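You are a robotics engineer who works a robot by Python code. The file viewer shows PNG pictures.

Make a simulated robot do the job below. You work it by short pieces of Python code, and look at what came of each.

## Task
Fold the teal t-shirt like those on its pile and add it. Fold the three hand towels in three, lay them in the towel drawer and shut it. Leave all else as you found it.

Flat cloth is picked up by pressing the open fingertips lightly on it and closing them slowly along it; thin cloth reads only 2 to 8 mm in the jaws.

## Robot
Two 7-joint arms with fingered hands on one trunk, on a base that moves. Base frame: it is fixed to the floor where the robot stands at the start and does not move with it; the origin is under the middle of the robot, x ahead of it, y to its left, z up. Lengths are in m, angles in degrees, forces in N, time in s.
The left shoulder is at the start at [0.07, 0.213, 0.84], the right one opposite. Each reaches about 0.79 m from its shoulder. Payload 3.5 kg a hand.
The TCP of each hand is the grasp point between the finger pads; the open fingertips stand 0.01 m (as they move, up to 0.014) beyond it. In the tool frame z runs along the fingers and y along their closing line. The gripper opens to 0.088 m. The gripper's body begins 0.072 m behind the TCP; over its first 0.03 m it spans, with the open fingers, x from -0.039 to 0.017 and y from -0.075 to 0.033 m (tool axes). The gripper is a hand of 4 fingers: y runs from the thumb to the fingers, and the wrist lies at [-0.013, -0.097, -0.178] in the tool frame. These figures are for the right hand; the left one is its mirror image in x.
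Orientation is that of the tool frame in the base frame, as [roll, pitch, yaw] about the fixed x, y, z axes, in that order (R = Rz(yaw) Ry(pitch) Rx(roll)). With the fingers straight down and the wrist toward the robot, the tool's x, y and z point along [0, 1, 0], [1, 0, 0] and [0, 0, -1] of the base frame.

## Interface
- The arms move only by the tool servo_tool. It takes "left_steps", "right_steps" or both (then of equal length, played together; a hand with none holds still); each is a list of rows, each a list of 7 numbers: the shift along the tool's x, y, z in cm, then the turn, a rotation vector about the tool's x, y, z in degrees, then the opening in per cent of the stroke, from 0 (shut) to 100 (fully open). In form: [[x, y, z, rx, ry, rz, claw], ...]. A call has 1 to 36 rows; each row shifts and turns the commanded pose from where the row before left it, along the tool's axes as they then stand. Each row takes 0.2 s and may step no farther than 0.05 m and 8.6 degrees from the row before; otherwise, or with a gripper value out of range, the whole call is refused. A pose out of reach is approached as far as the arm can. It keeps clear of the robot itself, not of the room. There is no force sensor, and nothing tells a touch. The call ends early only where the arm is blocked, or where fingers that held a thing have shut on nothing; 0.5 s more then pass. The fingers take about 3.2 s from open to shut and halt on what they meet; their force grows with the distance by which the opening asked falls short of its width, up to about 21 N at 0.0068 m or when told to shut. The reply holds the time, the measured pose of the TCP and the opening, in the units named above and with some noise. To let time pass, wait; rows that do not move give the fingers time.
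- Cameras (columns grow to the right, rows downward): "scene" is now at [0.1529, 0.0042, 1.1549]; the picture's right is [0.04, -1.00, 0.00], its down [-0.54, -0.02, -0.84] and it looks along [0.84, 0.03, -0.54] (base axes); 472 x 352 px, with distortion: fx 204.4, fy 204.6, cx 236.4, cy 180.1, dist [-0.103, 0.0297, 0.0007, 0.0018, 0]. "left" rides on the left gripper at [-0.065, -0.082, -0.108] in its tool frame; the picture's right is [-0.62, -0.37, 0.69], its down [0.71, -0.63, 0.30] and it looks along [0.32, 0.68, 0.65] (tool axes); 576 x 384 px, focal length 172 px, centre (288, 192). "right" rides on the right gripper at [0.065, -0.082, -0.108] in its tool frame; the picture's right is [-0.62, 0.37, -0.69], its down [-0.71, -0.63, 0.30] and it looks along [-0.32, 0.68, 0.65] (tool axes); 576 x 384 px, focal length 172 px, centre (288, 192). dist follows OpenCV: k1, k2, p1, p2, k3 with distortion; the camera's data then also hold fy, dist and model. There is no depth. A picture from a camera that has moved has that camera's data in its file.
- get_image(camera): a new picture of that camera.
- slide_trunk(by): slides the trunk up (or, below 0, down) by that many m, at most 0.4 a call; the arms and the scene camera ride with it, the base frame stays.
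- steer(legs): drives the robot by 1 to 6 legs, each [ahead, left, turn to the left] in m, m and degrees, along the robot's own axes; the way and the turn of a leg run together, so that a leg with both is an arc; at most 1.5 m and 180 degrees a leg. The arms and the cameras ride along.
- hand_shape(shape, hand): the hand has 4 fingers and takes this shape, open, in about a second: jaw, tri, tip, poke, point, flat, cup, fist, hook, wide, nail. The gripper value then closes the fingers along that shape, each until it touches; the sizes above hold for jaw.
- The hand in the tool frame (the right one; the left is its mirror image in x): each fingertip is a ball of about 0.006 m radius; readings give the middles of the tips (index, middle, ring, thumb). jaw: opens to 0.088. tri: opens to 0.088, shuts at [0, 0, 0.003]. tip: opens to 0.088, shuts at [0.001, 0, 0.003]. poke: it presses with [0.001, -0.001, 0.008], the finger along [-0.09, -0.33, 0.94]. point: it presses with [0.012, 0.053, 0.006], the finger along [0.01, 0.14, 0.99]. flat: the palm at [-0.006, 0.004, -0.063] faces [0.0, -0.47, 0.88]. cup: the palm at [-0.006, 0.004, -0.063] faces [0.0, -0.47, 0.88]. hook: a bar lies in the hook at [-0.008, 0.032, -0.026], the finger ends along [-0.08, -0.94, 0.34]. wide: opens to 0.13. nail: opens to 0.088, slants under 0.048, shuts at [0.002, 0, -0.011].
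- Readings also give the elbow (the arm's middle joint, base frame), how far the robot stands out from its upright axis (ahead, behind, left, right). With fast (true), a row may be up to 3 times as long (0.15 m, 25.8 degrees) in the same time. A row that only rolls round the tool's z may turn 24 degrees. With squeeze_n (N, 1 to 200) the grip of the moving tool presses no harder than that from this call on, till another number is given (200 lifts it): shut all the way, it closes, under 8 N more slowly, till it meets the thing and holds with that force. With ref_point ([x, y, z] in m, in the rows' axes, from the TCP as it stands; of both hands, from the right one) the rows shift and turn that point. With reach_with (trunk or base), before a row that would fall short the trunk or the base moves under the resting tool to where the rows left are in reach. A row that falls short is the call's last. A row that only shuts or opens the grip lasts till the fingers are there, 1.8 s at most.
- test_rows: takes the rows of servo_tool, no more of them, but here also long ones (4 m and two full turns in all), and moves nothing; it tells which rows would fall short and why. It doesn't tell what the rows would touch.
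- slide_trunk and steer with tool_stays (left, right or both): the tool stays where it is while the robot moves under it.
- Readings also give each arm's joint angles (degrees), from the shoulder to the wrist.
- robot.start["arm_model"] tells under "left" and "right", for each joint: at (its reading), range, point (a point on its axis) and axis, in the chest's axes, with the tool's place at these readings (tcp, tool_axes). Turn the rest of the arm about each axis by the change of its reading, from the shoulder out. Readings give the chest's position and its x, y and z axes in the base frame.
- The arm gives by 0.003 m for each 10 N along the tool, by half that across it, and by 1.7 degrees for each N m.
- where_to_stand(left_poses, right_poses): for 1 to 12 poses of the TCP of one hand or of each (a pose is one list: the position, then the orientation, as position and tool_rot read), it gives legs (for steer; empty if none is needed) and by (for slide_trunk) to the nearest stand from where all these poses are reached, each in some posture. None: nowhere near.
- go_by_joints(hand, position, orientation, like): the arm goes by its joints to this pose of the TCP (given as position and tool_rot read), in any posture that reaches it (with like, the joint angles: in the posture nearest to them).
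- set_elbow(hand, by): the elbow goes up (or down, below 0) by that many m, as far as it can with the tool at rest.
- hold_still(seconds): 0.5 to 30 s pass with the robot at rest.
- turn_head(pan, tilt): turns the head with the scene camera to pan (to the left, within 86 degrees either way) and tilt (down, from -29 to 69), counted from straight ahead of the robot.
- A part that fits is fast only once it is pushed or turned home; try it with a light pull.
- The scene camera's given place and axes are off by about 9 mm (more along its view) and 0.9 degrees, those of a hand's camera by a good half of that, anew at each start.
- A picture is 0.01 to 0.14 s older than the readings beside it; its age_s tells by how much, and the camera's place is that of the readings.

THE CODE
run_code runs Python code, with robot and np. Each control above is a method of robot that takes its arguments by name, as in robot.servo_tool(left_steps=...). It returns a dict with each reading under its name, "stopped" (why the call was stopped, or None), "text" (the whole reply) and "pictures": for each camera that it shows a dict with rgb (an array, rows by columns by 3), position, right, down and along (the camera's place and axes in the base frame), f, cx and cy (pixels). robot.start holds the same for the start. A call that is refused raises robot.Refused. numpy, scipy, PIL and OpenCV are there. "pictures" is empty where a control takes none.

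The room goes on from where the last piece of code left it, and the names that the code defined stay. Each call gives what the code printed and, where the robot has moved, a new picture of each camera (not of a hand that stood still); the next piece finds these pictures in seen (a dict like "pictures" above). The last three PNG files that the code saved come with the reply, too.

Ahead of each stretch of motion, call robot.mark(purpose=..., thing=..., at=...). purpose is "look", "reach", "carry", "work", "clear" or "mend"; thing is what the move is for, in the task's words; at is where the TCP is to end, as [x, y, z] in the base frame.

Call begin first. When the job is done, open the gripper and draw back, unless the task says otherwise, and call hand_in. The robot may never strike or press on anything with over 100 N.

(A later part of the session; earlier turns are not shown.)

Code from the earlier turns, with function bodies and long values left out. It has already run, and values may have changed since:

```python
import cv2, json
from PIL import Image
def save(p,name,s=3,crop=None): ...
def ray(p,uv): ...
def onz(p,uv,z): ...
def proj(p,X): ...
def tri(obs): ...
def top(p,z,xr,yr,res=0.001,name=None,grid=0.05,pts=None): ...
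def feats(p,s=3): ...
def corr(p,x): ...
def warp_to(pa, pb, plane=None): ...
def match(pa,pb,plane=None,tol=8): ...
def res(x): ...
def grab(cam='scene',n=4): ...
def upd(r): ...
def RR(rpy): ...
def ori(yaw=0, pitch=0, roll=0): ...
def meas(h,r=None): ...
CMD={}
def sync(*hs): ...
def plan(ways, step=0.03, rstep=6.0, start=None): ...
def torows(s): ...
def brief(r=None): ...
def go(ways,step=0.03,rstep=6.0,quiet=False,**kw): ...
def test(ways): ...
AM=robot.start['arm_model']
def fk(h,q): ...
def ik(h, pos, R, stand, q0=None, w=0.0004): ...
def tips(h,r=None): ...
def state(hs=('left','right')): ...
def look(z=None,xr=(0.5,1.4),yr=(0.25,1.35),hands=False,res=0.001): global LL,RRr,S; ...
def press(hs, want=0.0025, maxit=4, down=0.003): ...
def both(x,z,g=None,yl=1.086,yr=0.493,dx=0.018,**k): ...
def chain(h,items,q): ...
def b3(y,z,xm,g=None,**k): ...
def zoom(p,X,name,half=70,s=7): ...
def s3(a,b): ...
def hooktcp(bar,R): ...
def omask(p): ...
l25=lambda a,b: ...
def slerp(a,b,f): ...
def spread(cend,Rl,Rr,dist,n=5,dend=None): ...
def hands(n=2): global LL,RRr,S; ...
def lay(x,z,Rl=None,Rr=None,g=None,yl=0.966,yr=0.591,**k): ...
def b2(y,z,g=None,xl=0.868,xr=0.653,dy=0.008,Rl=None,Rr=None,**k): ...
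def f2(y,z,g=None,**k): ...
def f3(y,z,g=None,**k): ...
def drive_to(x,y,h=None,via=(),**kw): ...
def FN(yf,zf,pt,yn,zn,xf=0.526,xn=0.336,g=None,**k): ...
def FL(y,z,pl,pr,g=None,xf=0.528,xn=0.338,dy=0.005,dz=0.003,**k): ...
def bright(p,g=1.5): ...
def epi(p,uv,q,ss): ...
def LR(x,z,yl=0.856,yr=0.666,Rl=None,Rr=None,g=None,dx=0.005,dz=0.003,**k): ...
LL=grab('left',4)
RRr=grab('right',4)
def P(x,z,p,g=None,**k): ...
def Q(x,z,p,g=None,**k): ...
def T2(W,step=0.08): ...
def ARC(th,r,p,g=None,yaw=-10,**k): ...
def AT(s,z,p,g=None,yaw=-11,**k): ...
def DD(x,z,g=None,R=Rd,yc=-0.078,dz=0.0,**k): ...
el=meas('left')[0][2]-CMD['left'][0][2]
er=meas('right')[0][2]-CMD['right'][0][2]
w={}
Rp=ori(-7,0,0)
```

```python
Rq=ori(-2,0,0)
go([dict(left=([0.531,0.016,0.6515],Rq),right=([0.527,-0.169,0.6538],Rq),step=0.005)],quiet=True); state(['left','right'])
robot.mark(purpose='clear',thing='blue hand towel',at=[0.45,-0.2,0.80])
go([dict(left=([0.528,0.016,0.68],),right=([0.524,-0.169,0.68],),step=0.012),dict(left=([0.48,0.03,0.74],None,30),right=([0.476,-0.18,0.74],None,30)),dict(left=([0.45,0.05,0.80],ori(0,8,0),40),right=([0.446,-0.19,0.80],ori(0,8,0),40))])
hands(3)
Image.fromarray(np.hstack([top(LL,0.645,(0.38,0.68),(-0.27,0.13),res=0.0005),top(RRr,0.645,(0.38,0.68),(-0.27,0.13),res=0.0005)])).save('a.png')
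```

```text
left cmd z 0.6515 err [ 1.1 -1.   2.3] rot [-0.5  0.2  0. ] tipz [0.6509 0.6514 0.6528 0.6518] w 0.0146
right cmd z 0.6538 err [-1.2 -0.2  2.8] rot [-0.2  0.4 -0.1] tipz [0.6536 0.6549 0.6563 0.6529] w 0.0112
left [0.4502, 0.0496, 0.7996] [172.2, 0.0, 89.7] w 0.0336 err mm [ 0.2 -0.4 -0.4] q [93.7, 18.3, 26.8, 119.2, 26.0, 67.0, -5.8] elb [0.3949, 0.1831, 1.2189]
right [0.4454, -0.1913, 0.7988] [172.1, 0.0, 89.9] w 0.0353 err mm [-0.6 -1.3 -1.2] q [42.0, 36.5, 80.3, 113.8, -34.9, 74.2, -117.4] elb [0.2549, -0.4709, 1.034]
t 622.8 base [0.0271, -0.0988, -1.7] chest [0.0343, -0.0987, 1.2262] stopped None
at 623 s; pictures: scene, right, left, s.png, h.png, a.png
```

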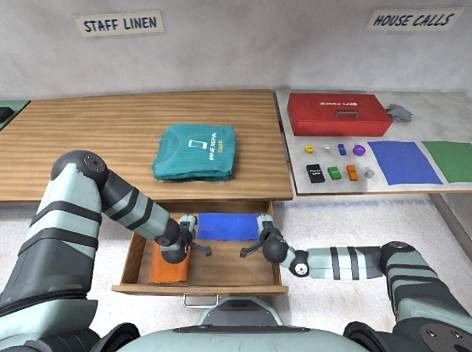

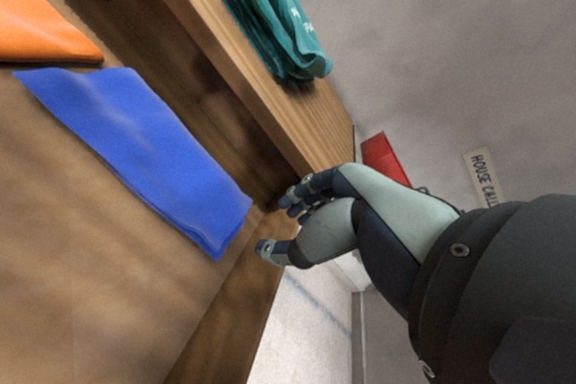

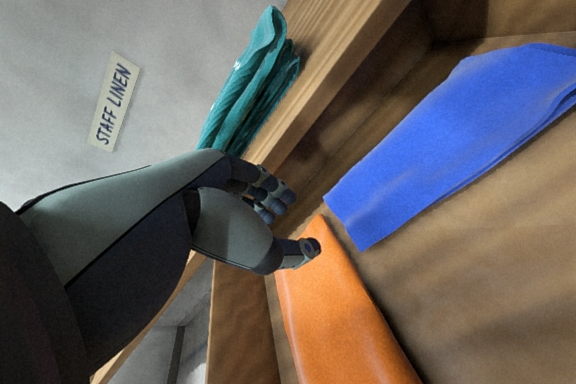

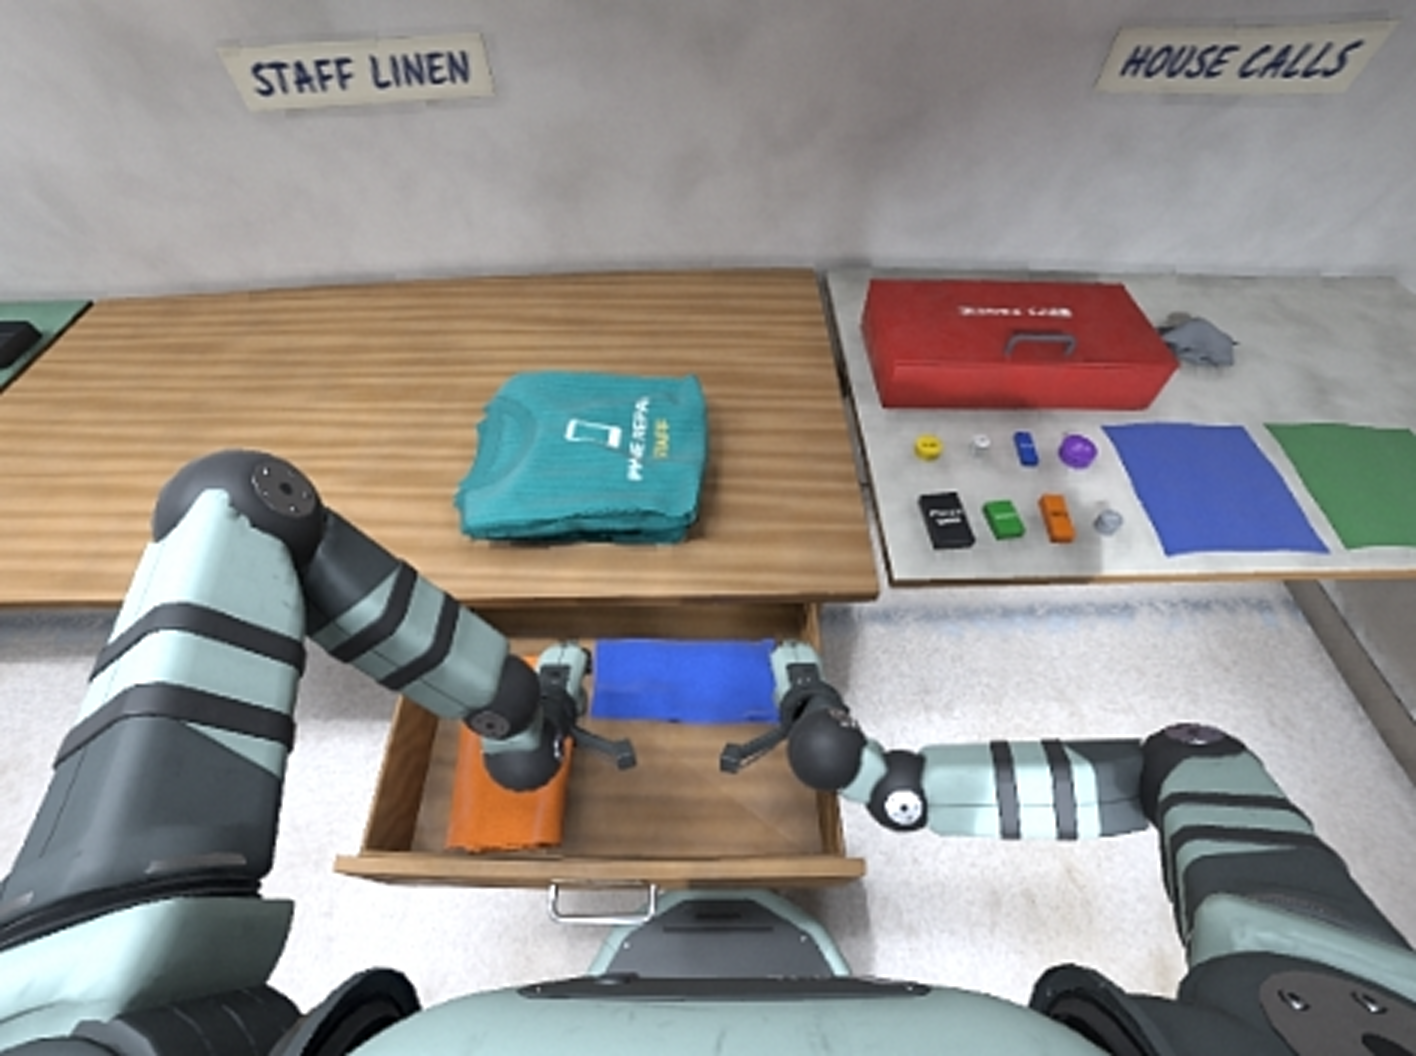

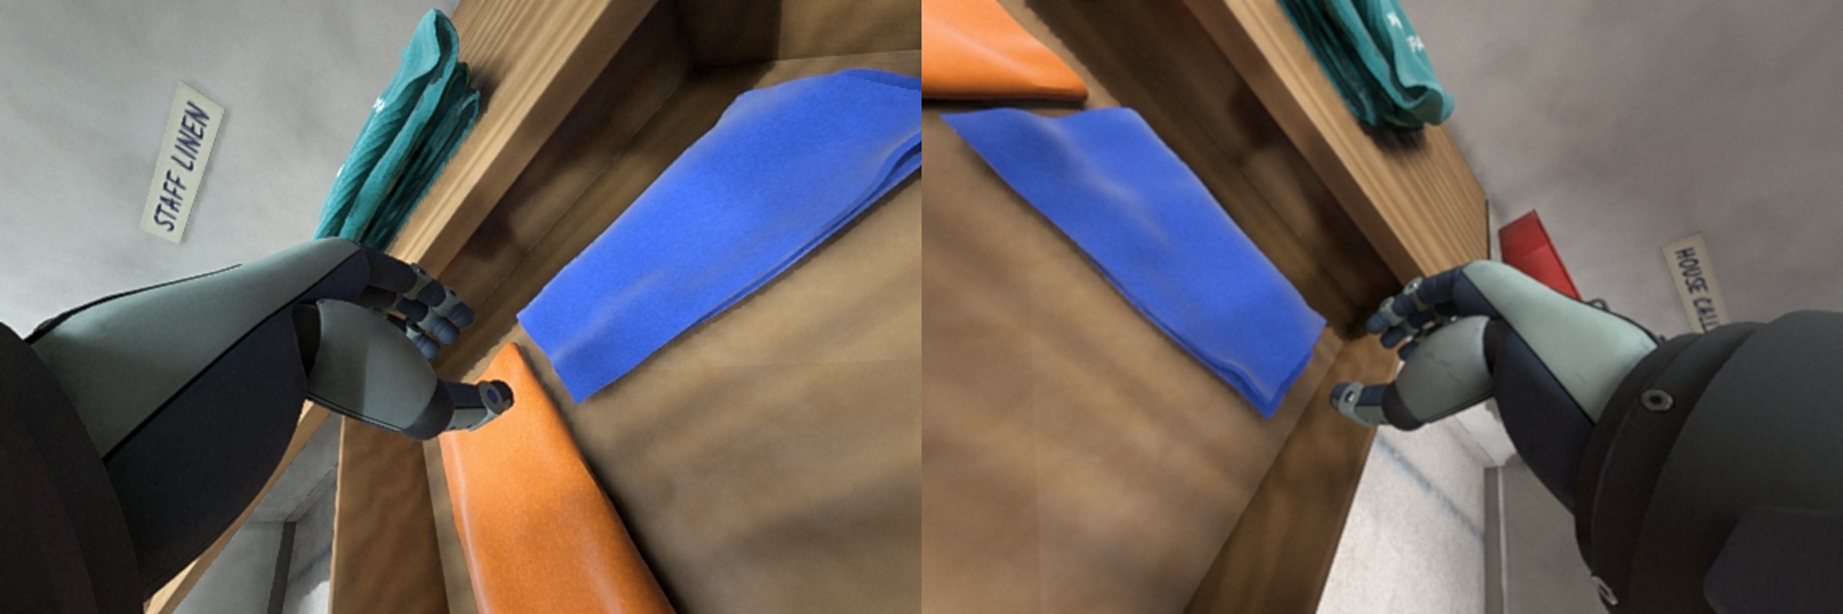

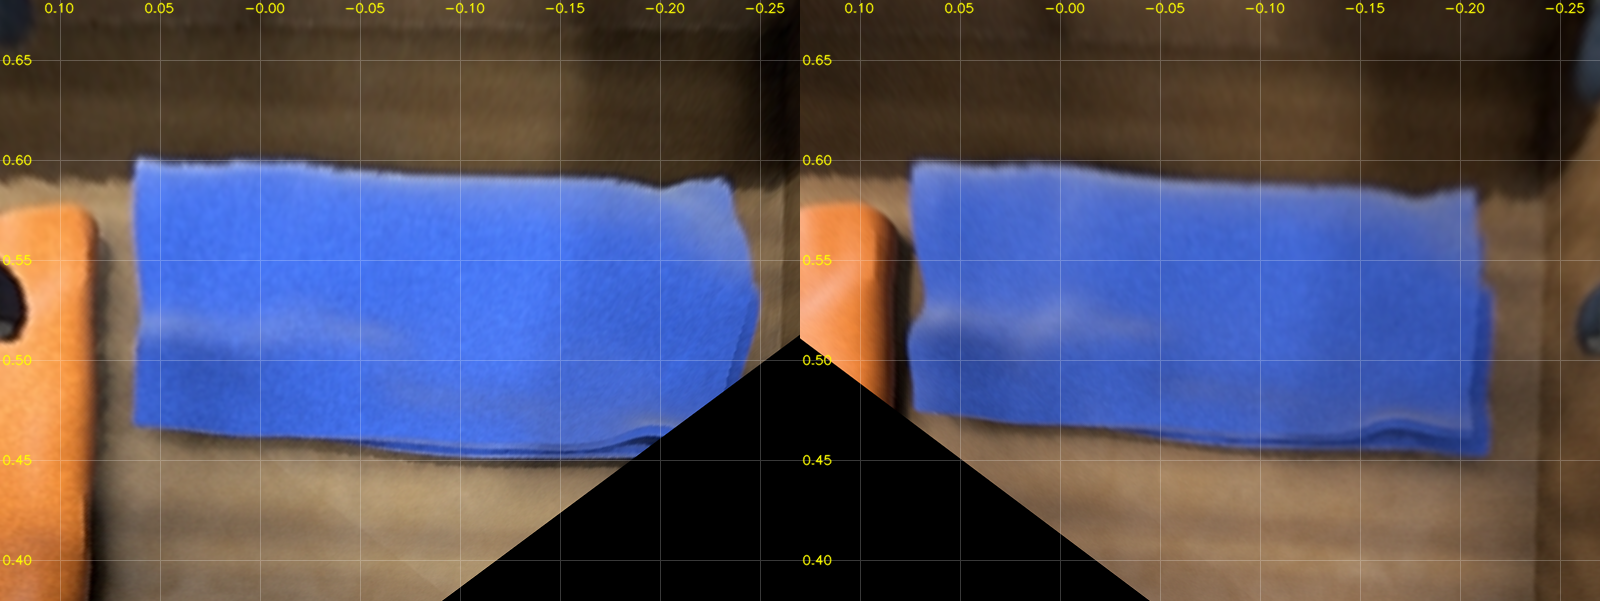

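```python
robot.mark(purpose='clear',thing='blue hand towel',at=[0.47,-0.3,1.0])
W=[dict(left=([0.46,0.07,0.88],ori(0,18,0),45),right=([0.455,-0.23,0.88],ori(0,18,0),45)),dict(left=([0.50,0.10,1.0],ori(-15,35,0),50),right=([0.49,-0.30,1.0],ori(15,35,0),50))]
if T2(W): go(W)
robot.mark(purpose='look',thing='third hand towel',at=[0.5,0.1,1.0])
upd(robot.turn_head(pan=58,tilt=32)); sync()
S=grab(n=3); save(S,'s.png',3)
```

```text
every row is in reach
left [0.5002, 0.0986, 0.9998] [145.2, -0.4, 74.9] w 0.0428 err mm [ 0.2 -1.4 -0.2] q [116.7, -13.1, -5.9, 138.6, 55.2, 99.0, 63.9] elb [0.376, 0.0391, 1.3301]
right [0.4895, -0.3009, 0.9993] [145.0, 0.0, 105.3] w 0.0434 err mm [-0.5 -0.9 -0.7] q [116.7, -10.3, 0.5, 137.8, 64.8, 99.4, 66.1] elb [0.368, -0.269, 1.3309]
t 627.4 base [0.0271, -0.0988, -1.7] chest [0.0348, -0.0992, 1.2258] stopped None
at 629 s; pictures: scene, right, left, s.png
```

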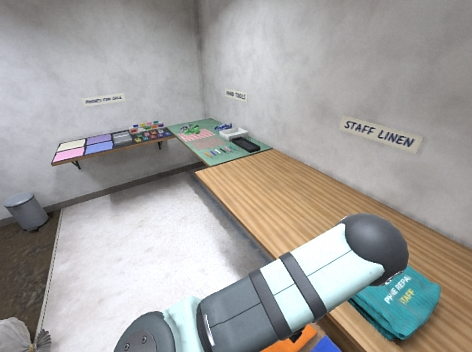

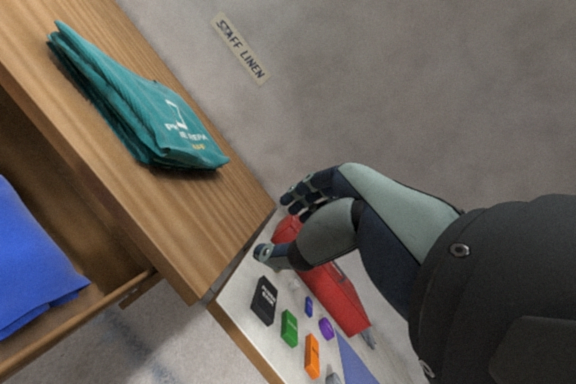

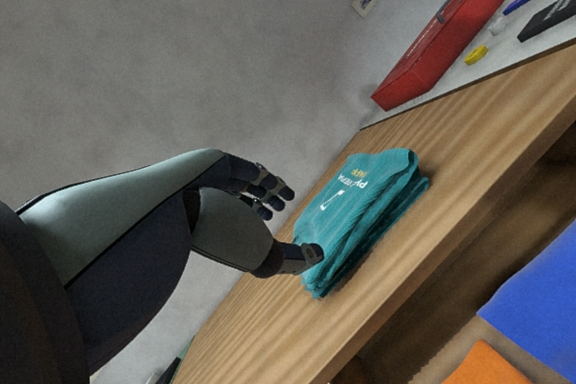

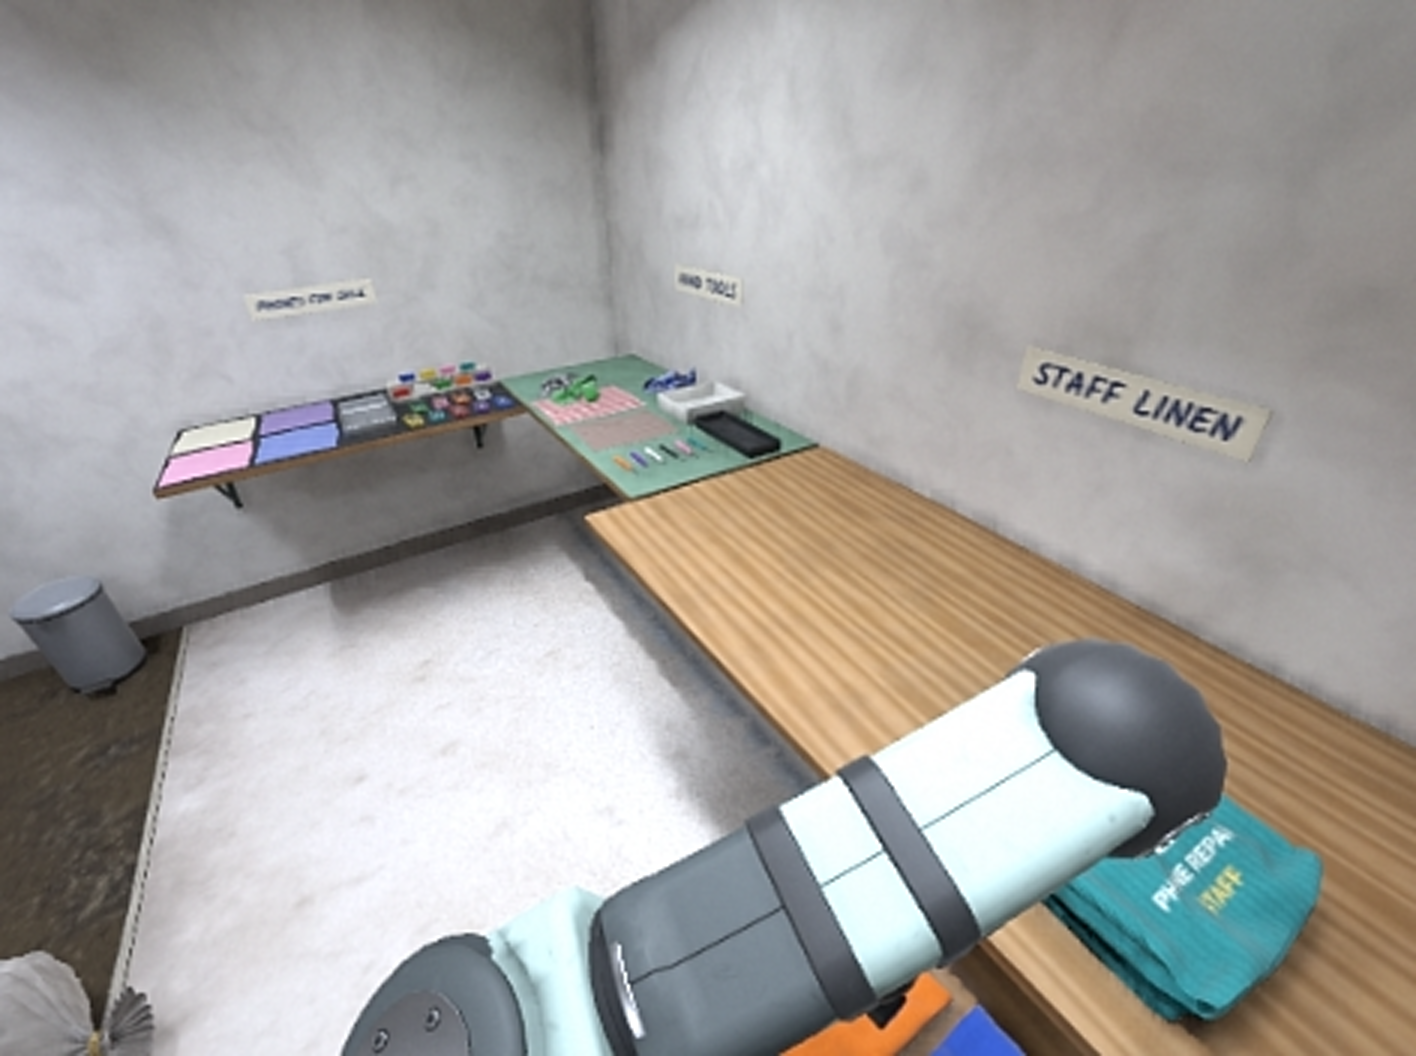

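```python
for nm,uv in dict(shelfR=(176,137.5),shelfL=(51.5,163),benchcorner=(211,166),green=(192,131),wallcorner=(211,118.5),shelfbackL=(59,143)).items():
    print(nm,[np.round(onz(S,uv,z)[0],2).tolist() for z in (0.78,0.80,0.83)])
zoom(S,[0.92,2.2,0.82],'a.png',half=40,s=12);
```

```text
shelfR [[0.77, 2.11, 0.78], [0.75, 2.05, 0.8], [0.73, 1.97, 0.83]]
shelfL [[-0.4, 2.23, 0.78], [-0.39, 2.17, 0.8], [-0.37, 2.09, 0.83]]
benchcorner [[0.77, 1.29, 0.78], [0.75, 1.26, 0.8], [0.73, 1.21, 0.83]]
green [[1.0, 2.21, 0.78], [0.98, 2.15, 0.8], [0.94, 2.06, 0.83]]
wallcorner [[1.43, 2.55, 0.78], [1.4, 2.49, 0.8], [1.35, 2.38, 0.83]]
shelfbackL [[-0.4, 2.85, 0.78], [-0.38, 2.77, 0.8], [-0.36, 2.66, 0.83]]
a.png origin 145 89 scale 12
at 629 s; pictures: a.png
```

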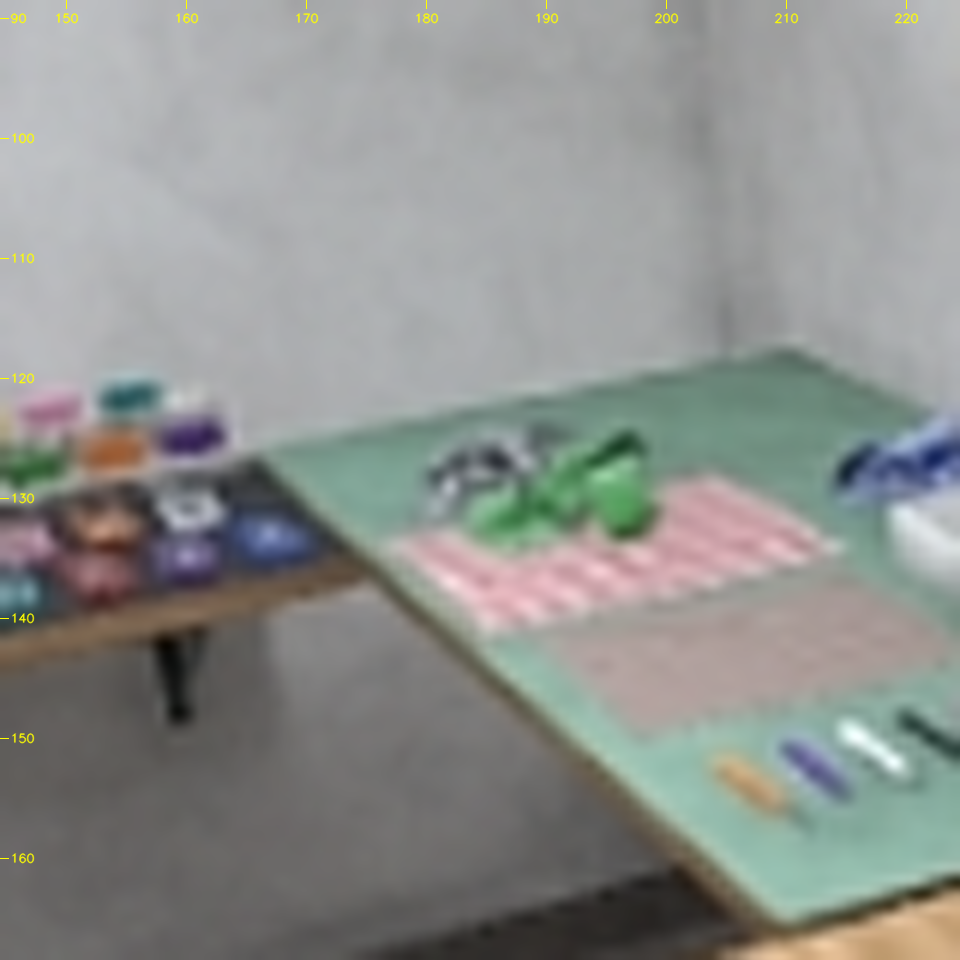

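```python
robot.mark(purpose='reach',thing='green hand towel',at=[0.78,2.1,1.0])
drive_to(0.42,1.72,25,via=[(0.05,0.62,-1.7)])
upd(robot.turn_head(pan=14,tilt=48)); sync()
hands(4)
```

```text
legs [[0.002, 0.719, 0.0], [0.59, 1.012, 26.7]]
left [0.7887, 2.0994, 0.9998] [145.1, -0.3, 99.9] w 0.0428 err mm [0. 0. 0.] q [116.8, -13.0, -5.8, 138.6, 55.1, 98.9, 63.8] elb [0.7011, 1.994, 1.3301]
right [0.9476, 1.7327, 0.9993] [144.9, 0.0, 130.1] w 0.0434 err mm [0. 0. 0.] q [116.8, -10.1, 0.7, 137.8, 64.7, 99.3, 65.8] elb [0.8252, 1.71, 1.331]
t 638.9 base [0.4496, 1.724, 23.1] chest [0.4503, 1.7234, 1.2254] stopped None
at 640 s; pictures: scene, right, left, s.png, h.png
```

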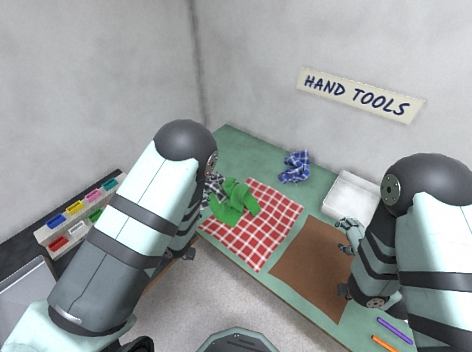

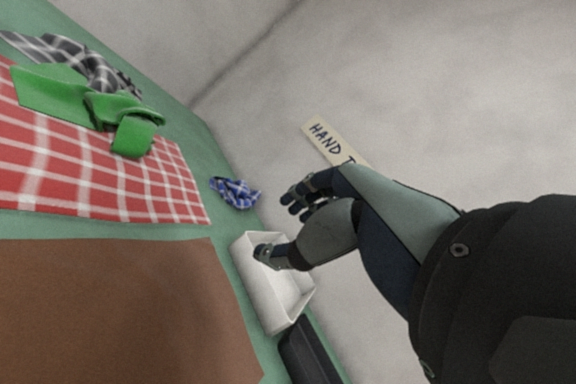

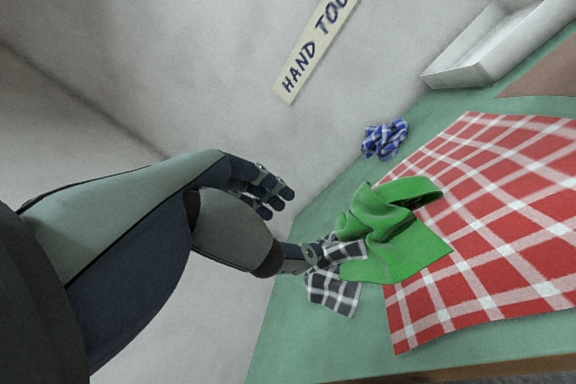

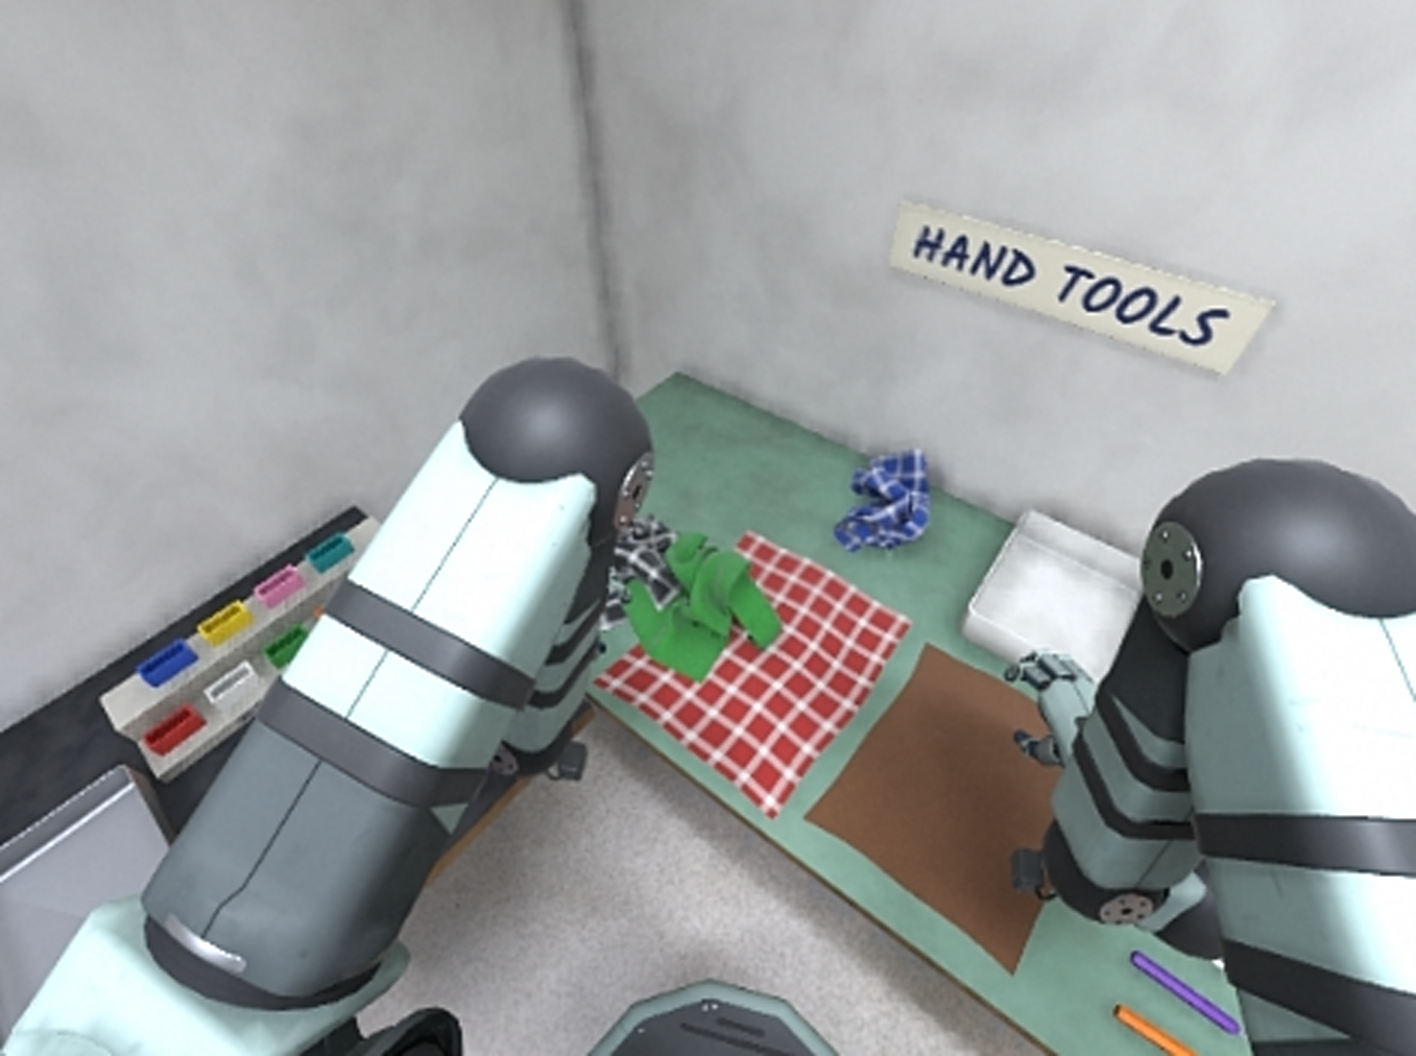

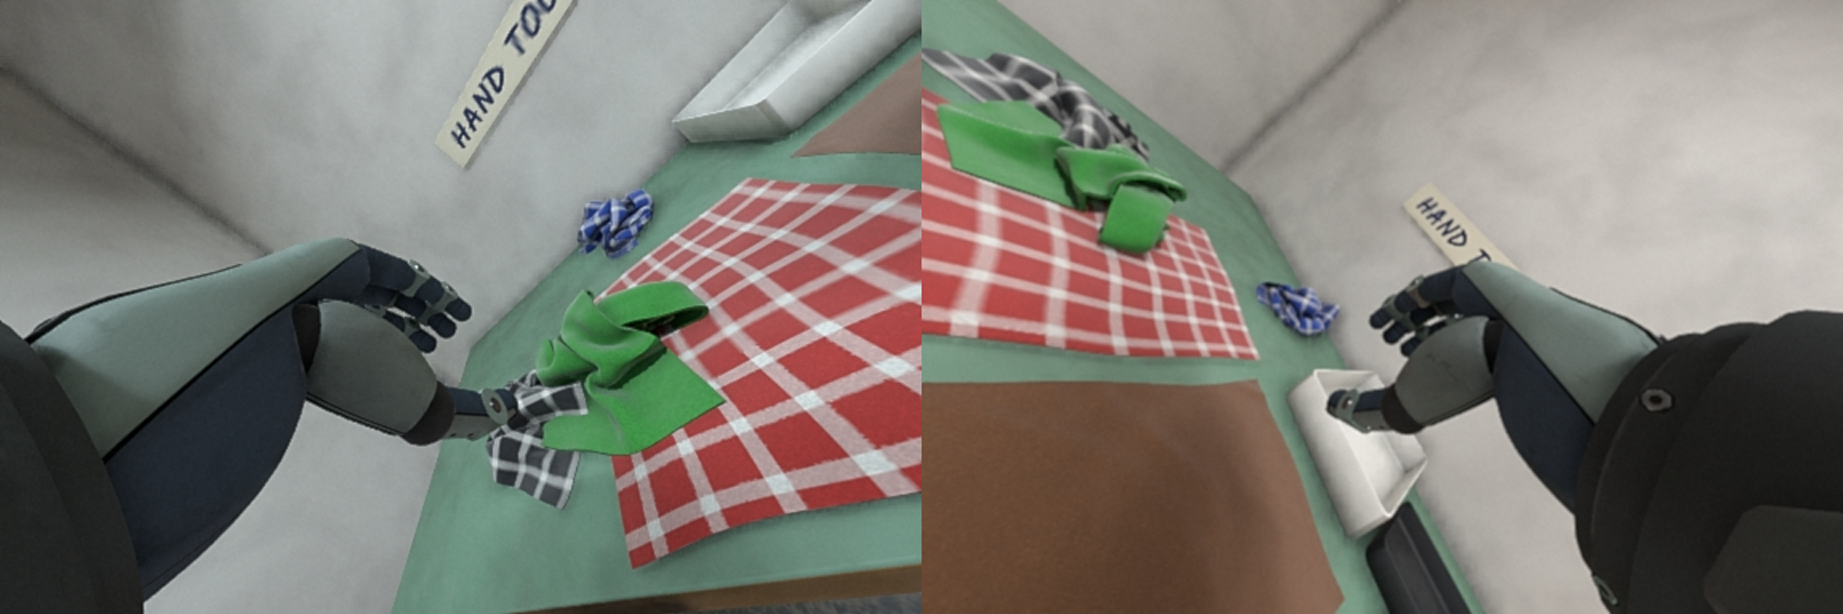

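```python
LL=grab('left',6); RRr=grab('right',6); S=grab(n=6)
def zz(p,u,v,half,s,name):
    h,w=p['rgb'].shape[:2]
    x0=int(np.clip(u-half,0,w-2*half)); y0=int(np.clip(v-half,0,h-2*half))
    im=cv2.resize(p['rgb'][y0:y0+2*half,x0:x0+2*half],None,fx=s,fy=s,interpolation=cv2.INTER_CUBIC)
    st=10 if half<=90 else 20
    for x in range(int(np.ceil(x0/st)*st),x0+2*half,st):
        X_=int((x-x0+0.5)*s); cv2.line(im,(X_,0),(X_,8),(255,255,0),1); cv2.putText(im,str(x),(X_-12,22),0,0.4,(255,255,0),1,cv2.LINE_AA)
    for y in range(int(np.ceil(y0/st)*st),y0+2*half,st):
        Y_=int((y-y0+0.5)*s); cv2.line(im,(0,Y_),(8,Y_),(255,255,0),1); cv2.putText(im,str(y),(10,Y_+4),0,0.4,(255,255,0),1,cv2.LINE_AA)
    Image.fromarray(im).save(name); print(name,'origin',x0,y0,'scale',s)
    return lambda a,b:((a+0.5)/s-0.5+x0,(b+0.5)/s-0.5+y0)
za=zz(LL,380,240,80,7,'a.png'); zb=zz(RRr,88,100,88,6,'b.png'); zc=zz(S,230,200,40,12,'c.png')
```

```text
a.png origin 300 160 scale 7
b.png origin 0 12 scale 6
c.png origin 190 160 scale 12
at 640 s; pictures: a.png, b.png, c.png
```

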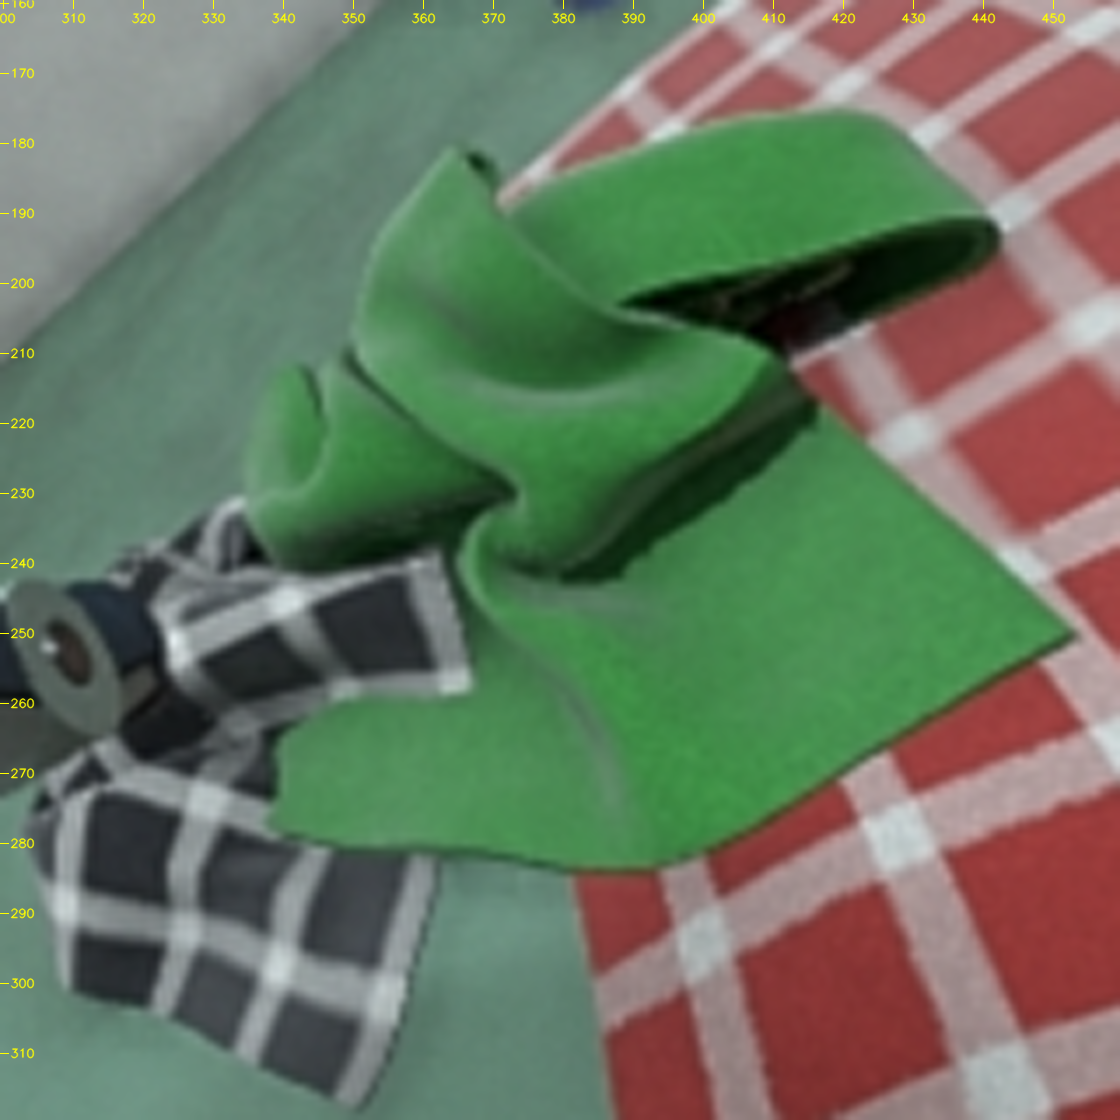

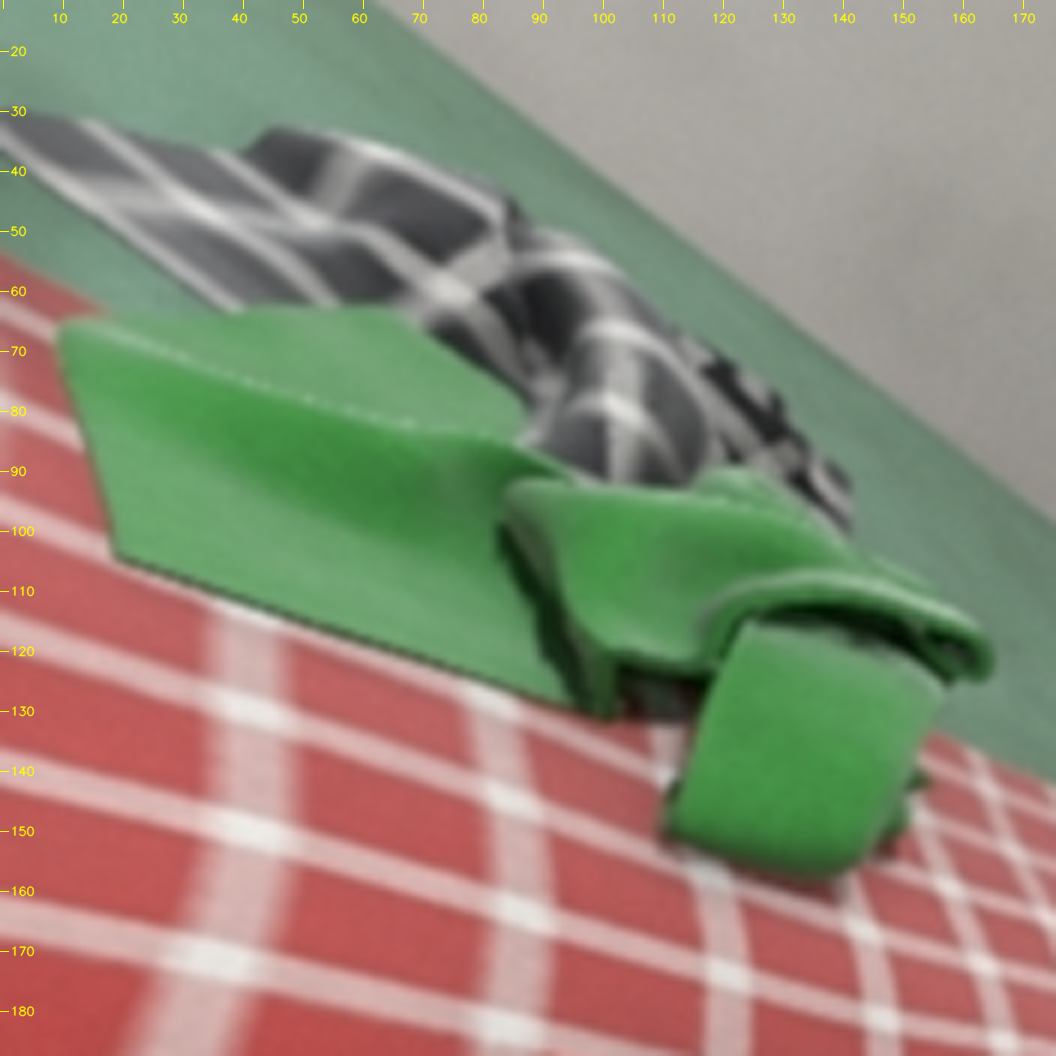

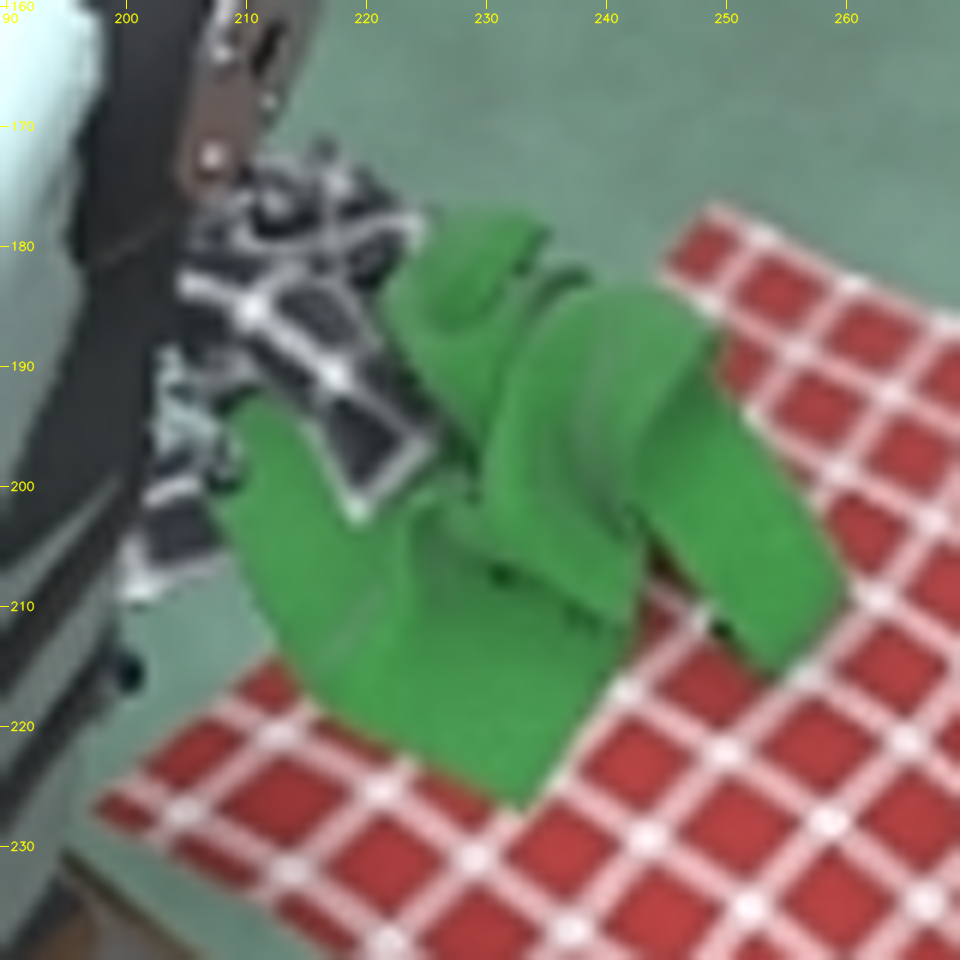

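```python
pts=dict(corner=[(LL,(453,250)),(RRr,(19,104)),(S,(233,227))],
 ridgeA=[(LL,(391,283.5)),(RRr,(9,66)),(S,(214,216))],
 endA=[(LL,(339,278)),(RRr,(63,62)),(S,(208,197))],
 Bfold=[(LL,(416,219)),(RRr,(99,131)),(S,(242,213))],
 loopnear=[(LL,(442,193)),(RRr,(111,151)),(S,(253.5,216))],
 tipfar=[(LL,(366,181)),(RRr,(164,121)),(S,(249,187.5))],
 redcorner=[(LL,(395.5,355)),(S,(197.5,227))],
 redcorner2=[(LL,(468,111)),(RRr,(211,224)),(S,(304,207.5))],
 blackcorner=[(LL,(366.5,258)),(S,(219.3,202.5))],
 blackcorner2=[(LL,(351,317.5)),(S,(200.5,209))])
for k,v in pts.items(): print(k,tri(v), tri(v[:2])[0])
Image.fromarray(np.hstack([top(S,0.80,(0.7,1.25),(1.85,2.4),res=0.0007),top(LL,0.80,(0.7,1.25),(1.85,2.4),res=0.0007)])).save('a.png')
```

```text
corner (array([0.8709, 2.0468, 0.8075]), [0.0065, 0.0048, 0.0042]) [0.8708 2.0435 0.8082]
ridgeA (array([0.8665, 2.1407, 0.8012]), [0.0055, 0.0022, 0.0043]) [0.8653 2.1356 0.803 ]
endA (array([0.917 , 2.2284, 0.8097]), [0.0059, 0.0038, 0.0044]) [0.9177 2.2343 0.8073]
Bfold (array([0.9472, 2.0581, 0.8062]), [0.0042, 0.0062, 0.005]) [0.9494 2.0562 0.8064]
loopnear (array([0.9554, 2.0067, 0.8148]), [0.0055, 0.0035, 0.0064]) [0.9556 2.0024 0.8152]
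tipfar (array([1.021 , 2.0776, 0.8791]), [0.0032, 0.0021, 0.0048]) [1.0214 2.0745 0.8794]
redcorner (array([0.8055, 2.1888, 0.7513]), [0.0012, 0.0012]) [0.8055 2.1888 0.7513]
redcorner2 (array([1.1077, 1.8665, 0.8162]), [0.0022, 0.0007, 0.0017]) [1.1063 1.8658 0.8165]
blackcorner (array([0.9324, 2.1696, 0.798 ]), [0.003, 0.003]) [0.9324 2.1696 0.798 ]
blackcorner2 (array([0.8691, 2.2415, 0.7632]), [0.0077, 0.0077]) [0.8691 2.2415 0.7632]
at 640 s; pictures: a.png
```

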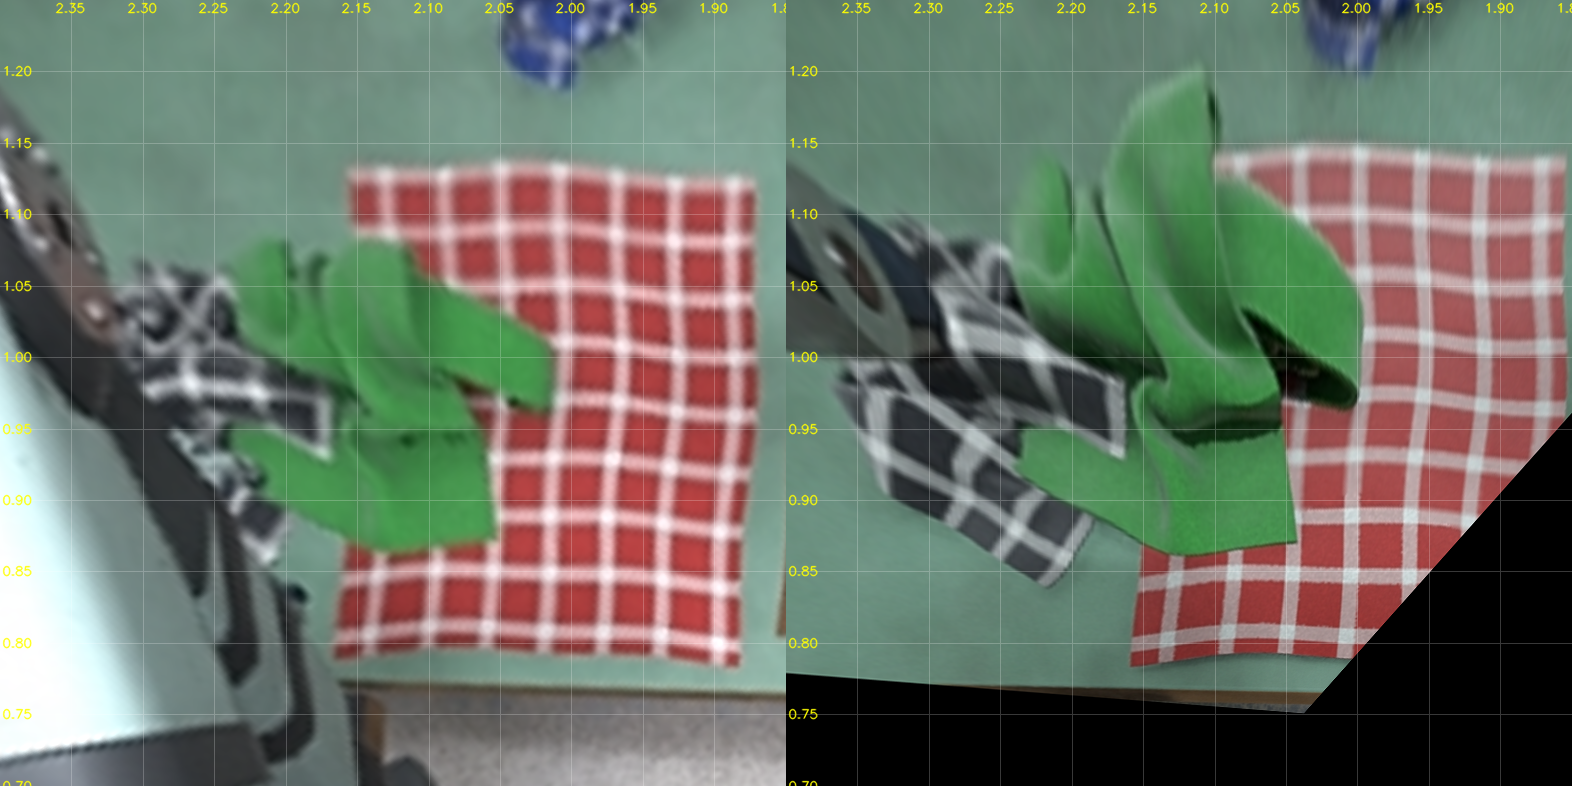

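```python
Rg=ori(3,0,0)
W=[dict(left=([0.76,2.27,1.04],ori(10,20,0),45),right=([0.92,1.88,0.98],ori(20,18,0),55)),dict(left=([0.74,2.33,1.04],ori(5,10,0),45),right=([0.887,2.074,0.87],Rg,55))]
T2(W+[dict(right=([0.887,2.074,0.808],)),dict(right=([0.90,2.09,1.0],ori(10,15,0))),dict(right=([0.93,2.06,1.36],ori(25,45,0)))])
```

```text
left hand would fall short: row 1, 2, 3, 4, 5, 6, 7, 8, 9, 10, 11, 12, 13, 14, 15 (row 1: the arm would meet the robot's body; short by 0.013 m and 1.0 degrees; another posture of the arm reaches the last pose; with reach_with the robot looks for a place from 
right hand would fall short: row 1, 2, 3, 4, 5, 6, 7, 8, 9, 10, 11, 12, 13, 14, 15 (row 1: the arm would meet the robot's body; short by 0.013 m and 2.0 degrees; another posture of the arm reaches the last pose; with reach_with the robot looks for a place from
at 640 s; pictures: scene
```

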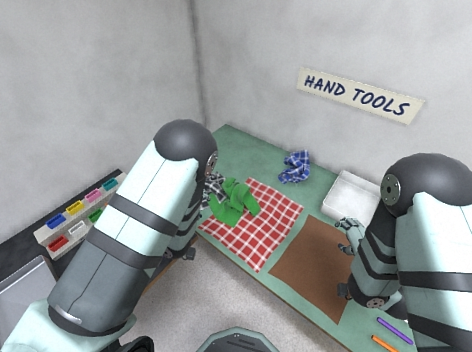

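```python
stand=(0.4496,1.724,23.1,1.2254)
print(AM['left']['range'])
for h,p,R in [('left',[0.76,2.31,1.04],ori(10,15,0)),('left',[0.78,2.30,1.05],ori(0,25,0)),('right',[0.887,2.074,0.90],Rg),('right',[0.887,2.074,0.81],Rg)]:
    for q0 in ([70,40,70,100,20,40,-60],[40,20,110,100,10,70,-110],[95,25,30,100,25,35,-15]):
        print(h,p,ik(h,p,R,stand,q0=q0))
```

```text
[[-66.0, 170.0], [-23.0, 147.0], [-147.0, 147.0], [2.0, 144.0], [-84.0, 84.0], [-115.0, 115.0], [-172.0, 172.0]]
left [0.76, 2.31, 1.04] (array([ 91.,  88.,  90., 103.,  39.,   2., -88.]), 0.0, array([0.35, 2.23, 1.23]))
left [0.76, 2.31, 1.04] (array([ 56.,  88., 127., 103.,  41.,   2., -89.]), 0.0, array([0.35, 2.23, 1.22]))
left [0.76, 2.31, 1.04] (array([125.,  88.,  55., 104.,  38.,   1., -88.]), 0.0, array([0.35, 2.23, 1.23]))
left [0.78, 2.3, 1.05] (array([ 88.,  89.,  87., 101.,  24.,  -9., -96.]), 0.0, array([0.34, 2.23, 1.22]))
left [0.78, 2.3, 1.05] (array([ 53.,  89., 123., 101.,  25.,  -9., -97.]), 0.0, array([0.34, 2.23, 1.22]))
left [0.78, 2.3, 1.05] (array([121.,  89.,  53., 101.,  23., -10., -96.]), 0.0, array([0.34, 2.23, 1.23]))
right [0.887, 2.074, 0.9] (array([ 53., -21., 119.,  52.,  10.,  88., -91.]), 0.0032, array([0.75, 1.76, 1.08]))
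right [0.887, 2.074, 0.9] (array([ 53., -21., 119.,  52.,  10.,  88., -91.]), 0.0032, array([0.75, 1.76, 1.08]))
right [0.887, 2.074, 0.9] (array([ 53., -21., 119.,  52.,  10.,  88., -91.]), 0.0032, array([0.75, 1.76, 1.08]))
right [0.887, 2.074, 0.81] (array([ 50., -21., 110.,  40.,   9.,  73., -84.]), 0.0133, array([0.74, 1.76, 1.06]))
right [0.887, 2.074, 0.81] (array([ 50., -21., 110.,  40.,   9.,  73., -84.]), 0.0133, array([0.74, 1.76, 1.06]))
right [0.887, 2.074, 0.81] (array([ 50., -21., 110.,  40.,   9.,  73., -84.]), 0.0133, array([0.74, 1.76, 1.06]))
at 640 s; pictures: none, as the robot has not moved
```

```python
for st in [(0.45,1.74,38,1.2254),(0.45,1.75,45,1.2254),(0.46,1.78,40,1.2254),(0.47,1.80,32,1.2254)]:
    print(st)
    for p,R in [([0.887,2.074,0.81],Rg),([0.887,2.074,0.90],Rg),([0.89,2.07,1.05],ori(10,20,0)),([0.91,2.05,1.36],ori(25,45,0))]:
        print('   ',p,ik('right',p,R,st,q0=[50,10,100,80,10,70,-90]))
```

```text
(0.45, 1.74, 38, 1.2254)
    [0.887, 2.074, 0.81] (array([ 43.,   0., 118.,  66.,   5.,  88., -86.]), 0.0, array([0.79, 1.76, 1.02]))
    [0.887, 2.074, 0.9] (array([ 45.,   1., 125.,  79.,   4., 102., -94.]), 0.0, array([0.8 , 1.77, 1.03]))
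    [0.89, 2.07, 1.05] (array([ 61.,   8., 113.,  97.,  -0., 113., -99.]), 0.0074, array([0.85, 1.77, 1.09]))
    [0.91, 2.05, 1.36] (array([  83.,    5.,  137.,  104.,   13.,  111., -123.]), 0.0, array([0.87, 1.79, 1.21]))
(0.45, 1.75, 45, 1.2254)
    [0.887, 2.074, 0.81] (array([ 38.,  11., 122.,  78.,   2.,  93., -86.]), 0.0, array([0.81, 1.76, 1.  ]))
    [0.887, 2.074, 0.9] (array([ 40.,  11., 128.,  90.,   0., 107., -96.]), 0.0, array([0.82, 1.77, 1.01]))
    [0.89, 2.07, 1.05] (array([ 56.,  20., 118., 109.,  -0., 113., -99.]), 0.0235, array([0.88, 1.77, 1.08]))
    [0.91, 2.05, 1.36] (array([  83.,   18.,  135.,  114.,   -0.,  113., -133.]), 0.0126, array([0.9 , 1.8 , 1.21]))
(0.46, 1.78, 40, 1.2254)
    [0.887, 2.074, 0.81] (array([ 37.,  10., 118.,  82.,   2.,  94., -86.]), 0.0, array([0.81, 1.76, 1.  ]))
    [0.887, 2.074, 0.9] (array([ 40.,   9., 125.,  93.,   0., 108., -96.]), 0.0, array([0.82, 1.77, 1.01]))
    [0.89, 2.07, 1.05] (array([ 56.,  18., 115., 112.,  -0., 113., -99.]), 0.0266, array([0.88, 1.77, 1.07]))
    [0.91, 2.05, 1.36] (array([  81.,   14.,  136.,  117.,   -0.,  113., -134.]), 0.0167, array([0.91, 1.81, 1.2 ]))
(0.47, 1.8, 32, 1.2254)
    [0.887, 2.074, 0.81] (array([ 39.,   4., 113.,  79.,   4.,  93., -86.]), 0.0, array([0.8 , 1.76, 1.  ]))
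    [0.887, 2.074, 0.9] (array([ 41.,   3., 120.,  91.,   3., 107., -95.]), 0.0, array([0.81, 1.77, 1.01]))
    [0.89, 2.07, 1.05] (array([  57.,   11.,  111.,  110.,   -0.,  113., -100.]), 0.0216, array([0.87, 1.77, 1.08]))
    [0.91, 2.05, 1.36] (array([  82.,    6.,  135.,  115.,   -0.,  113., -134.]), 0.0108, array([0.9 , 1.8 , 1.21]))
at 640 s; pictures: none, as the robot has not moved
```

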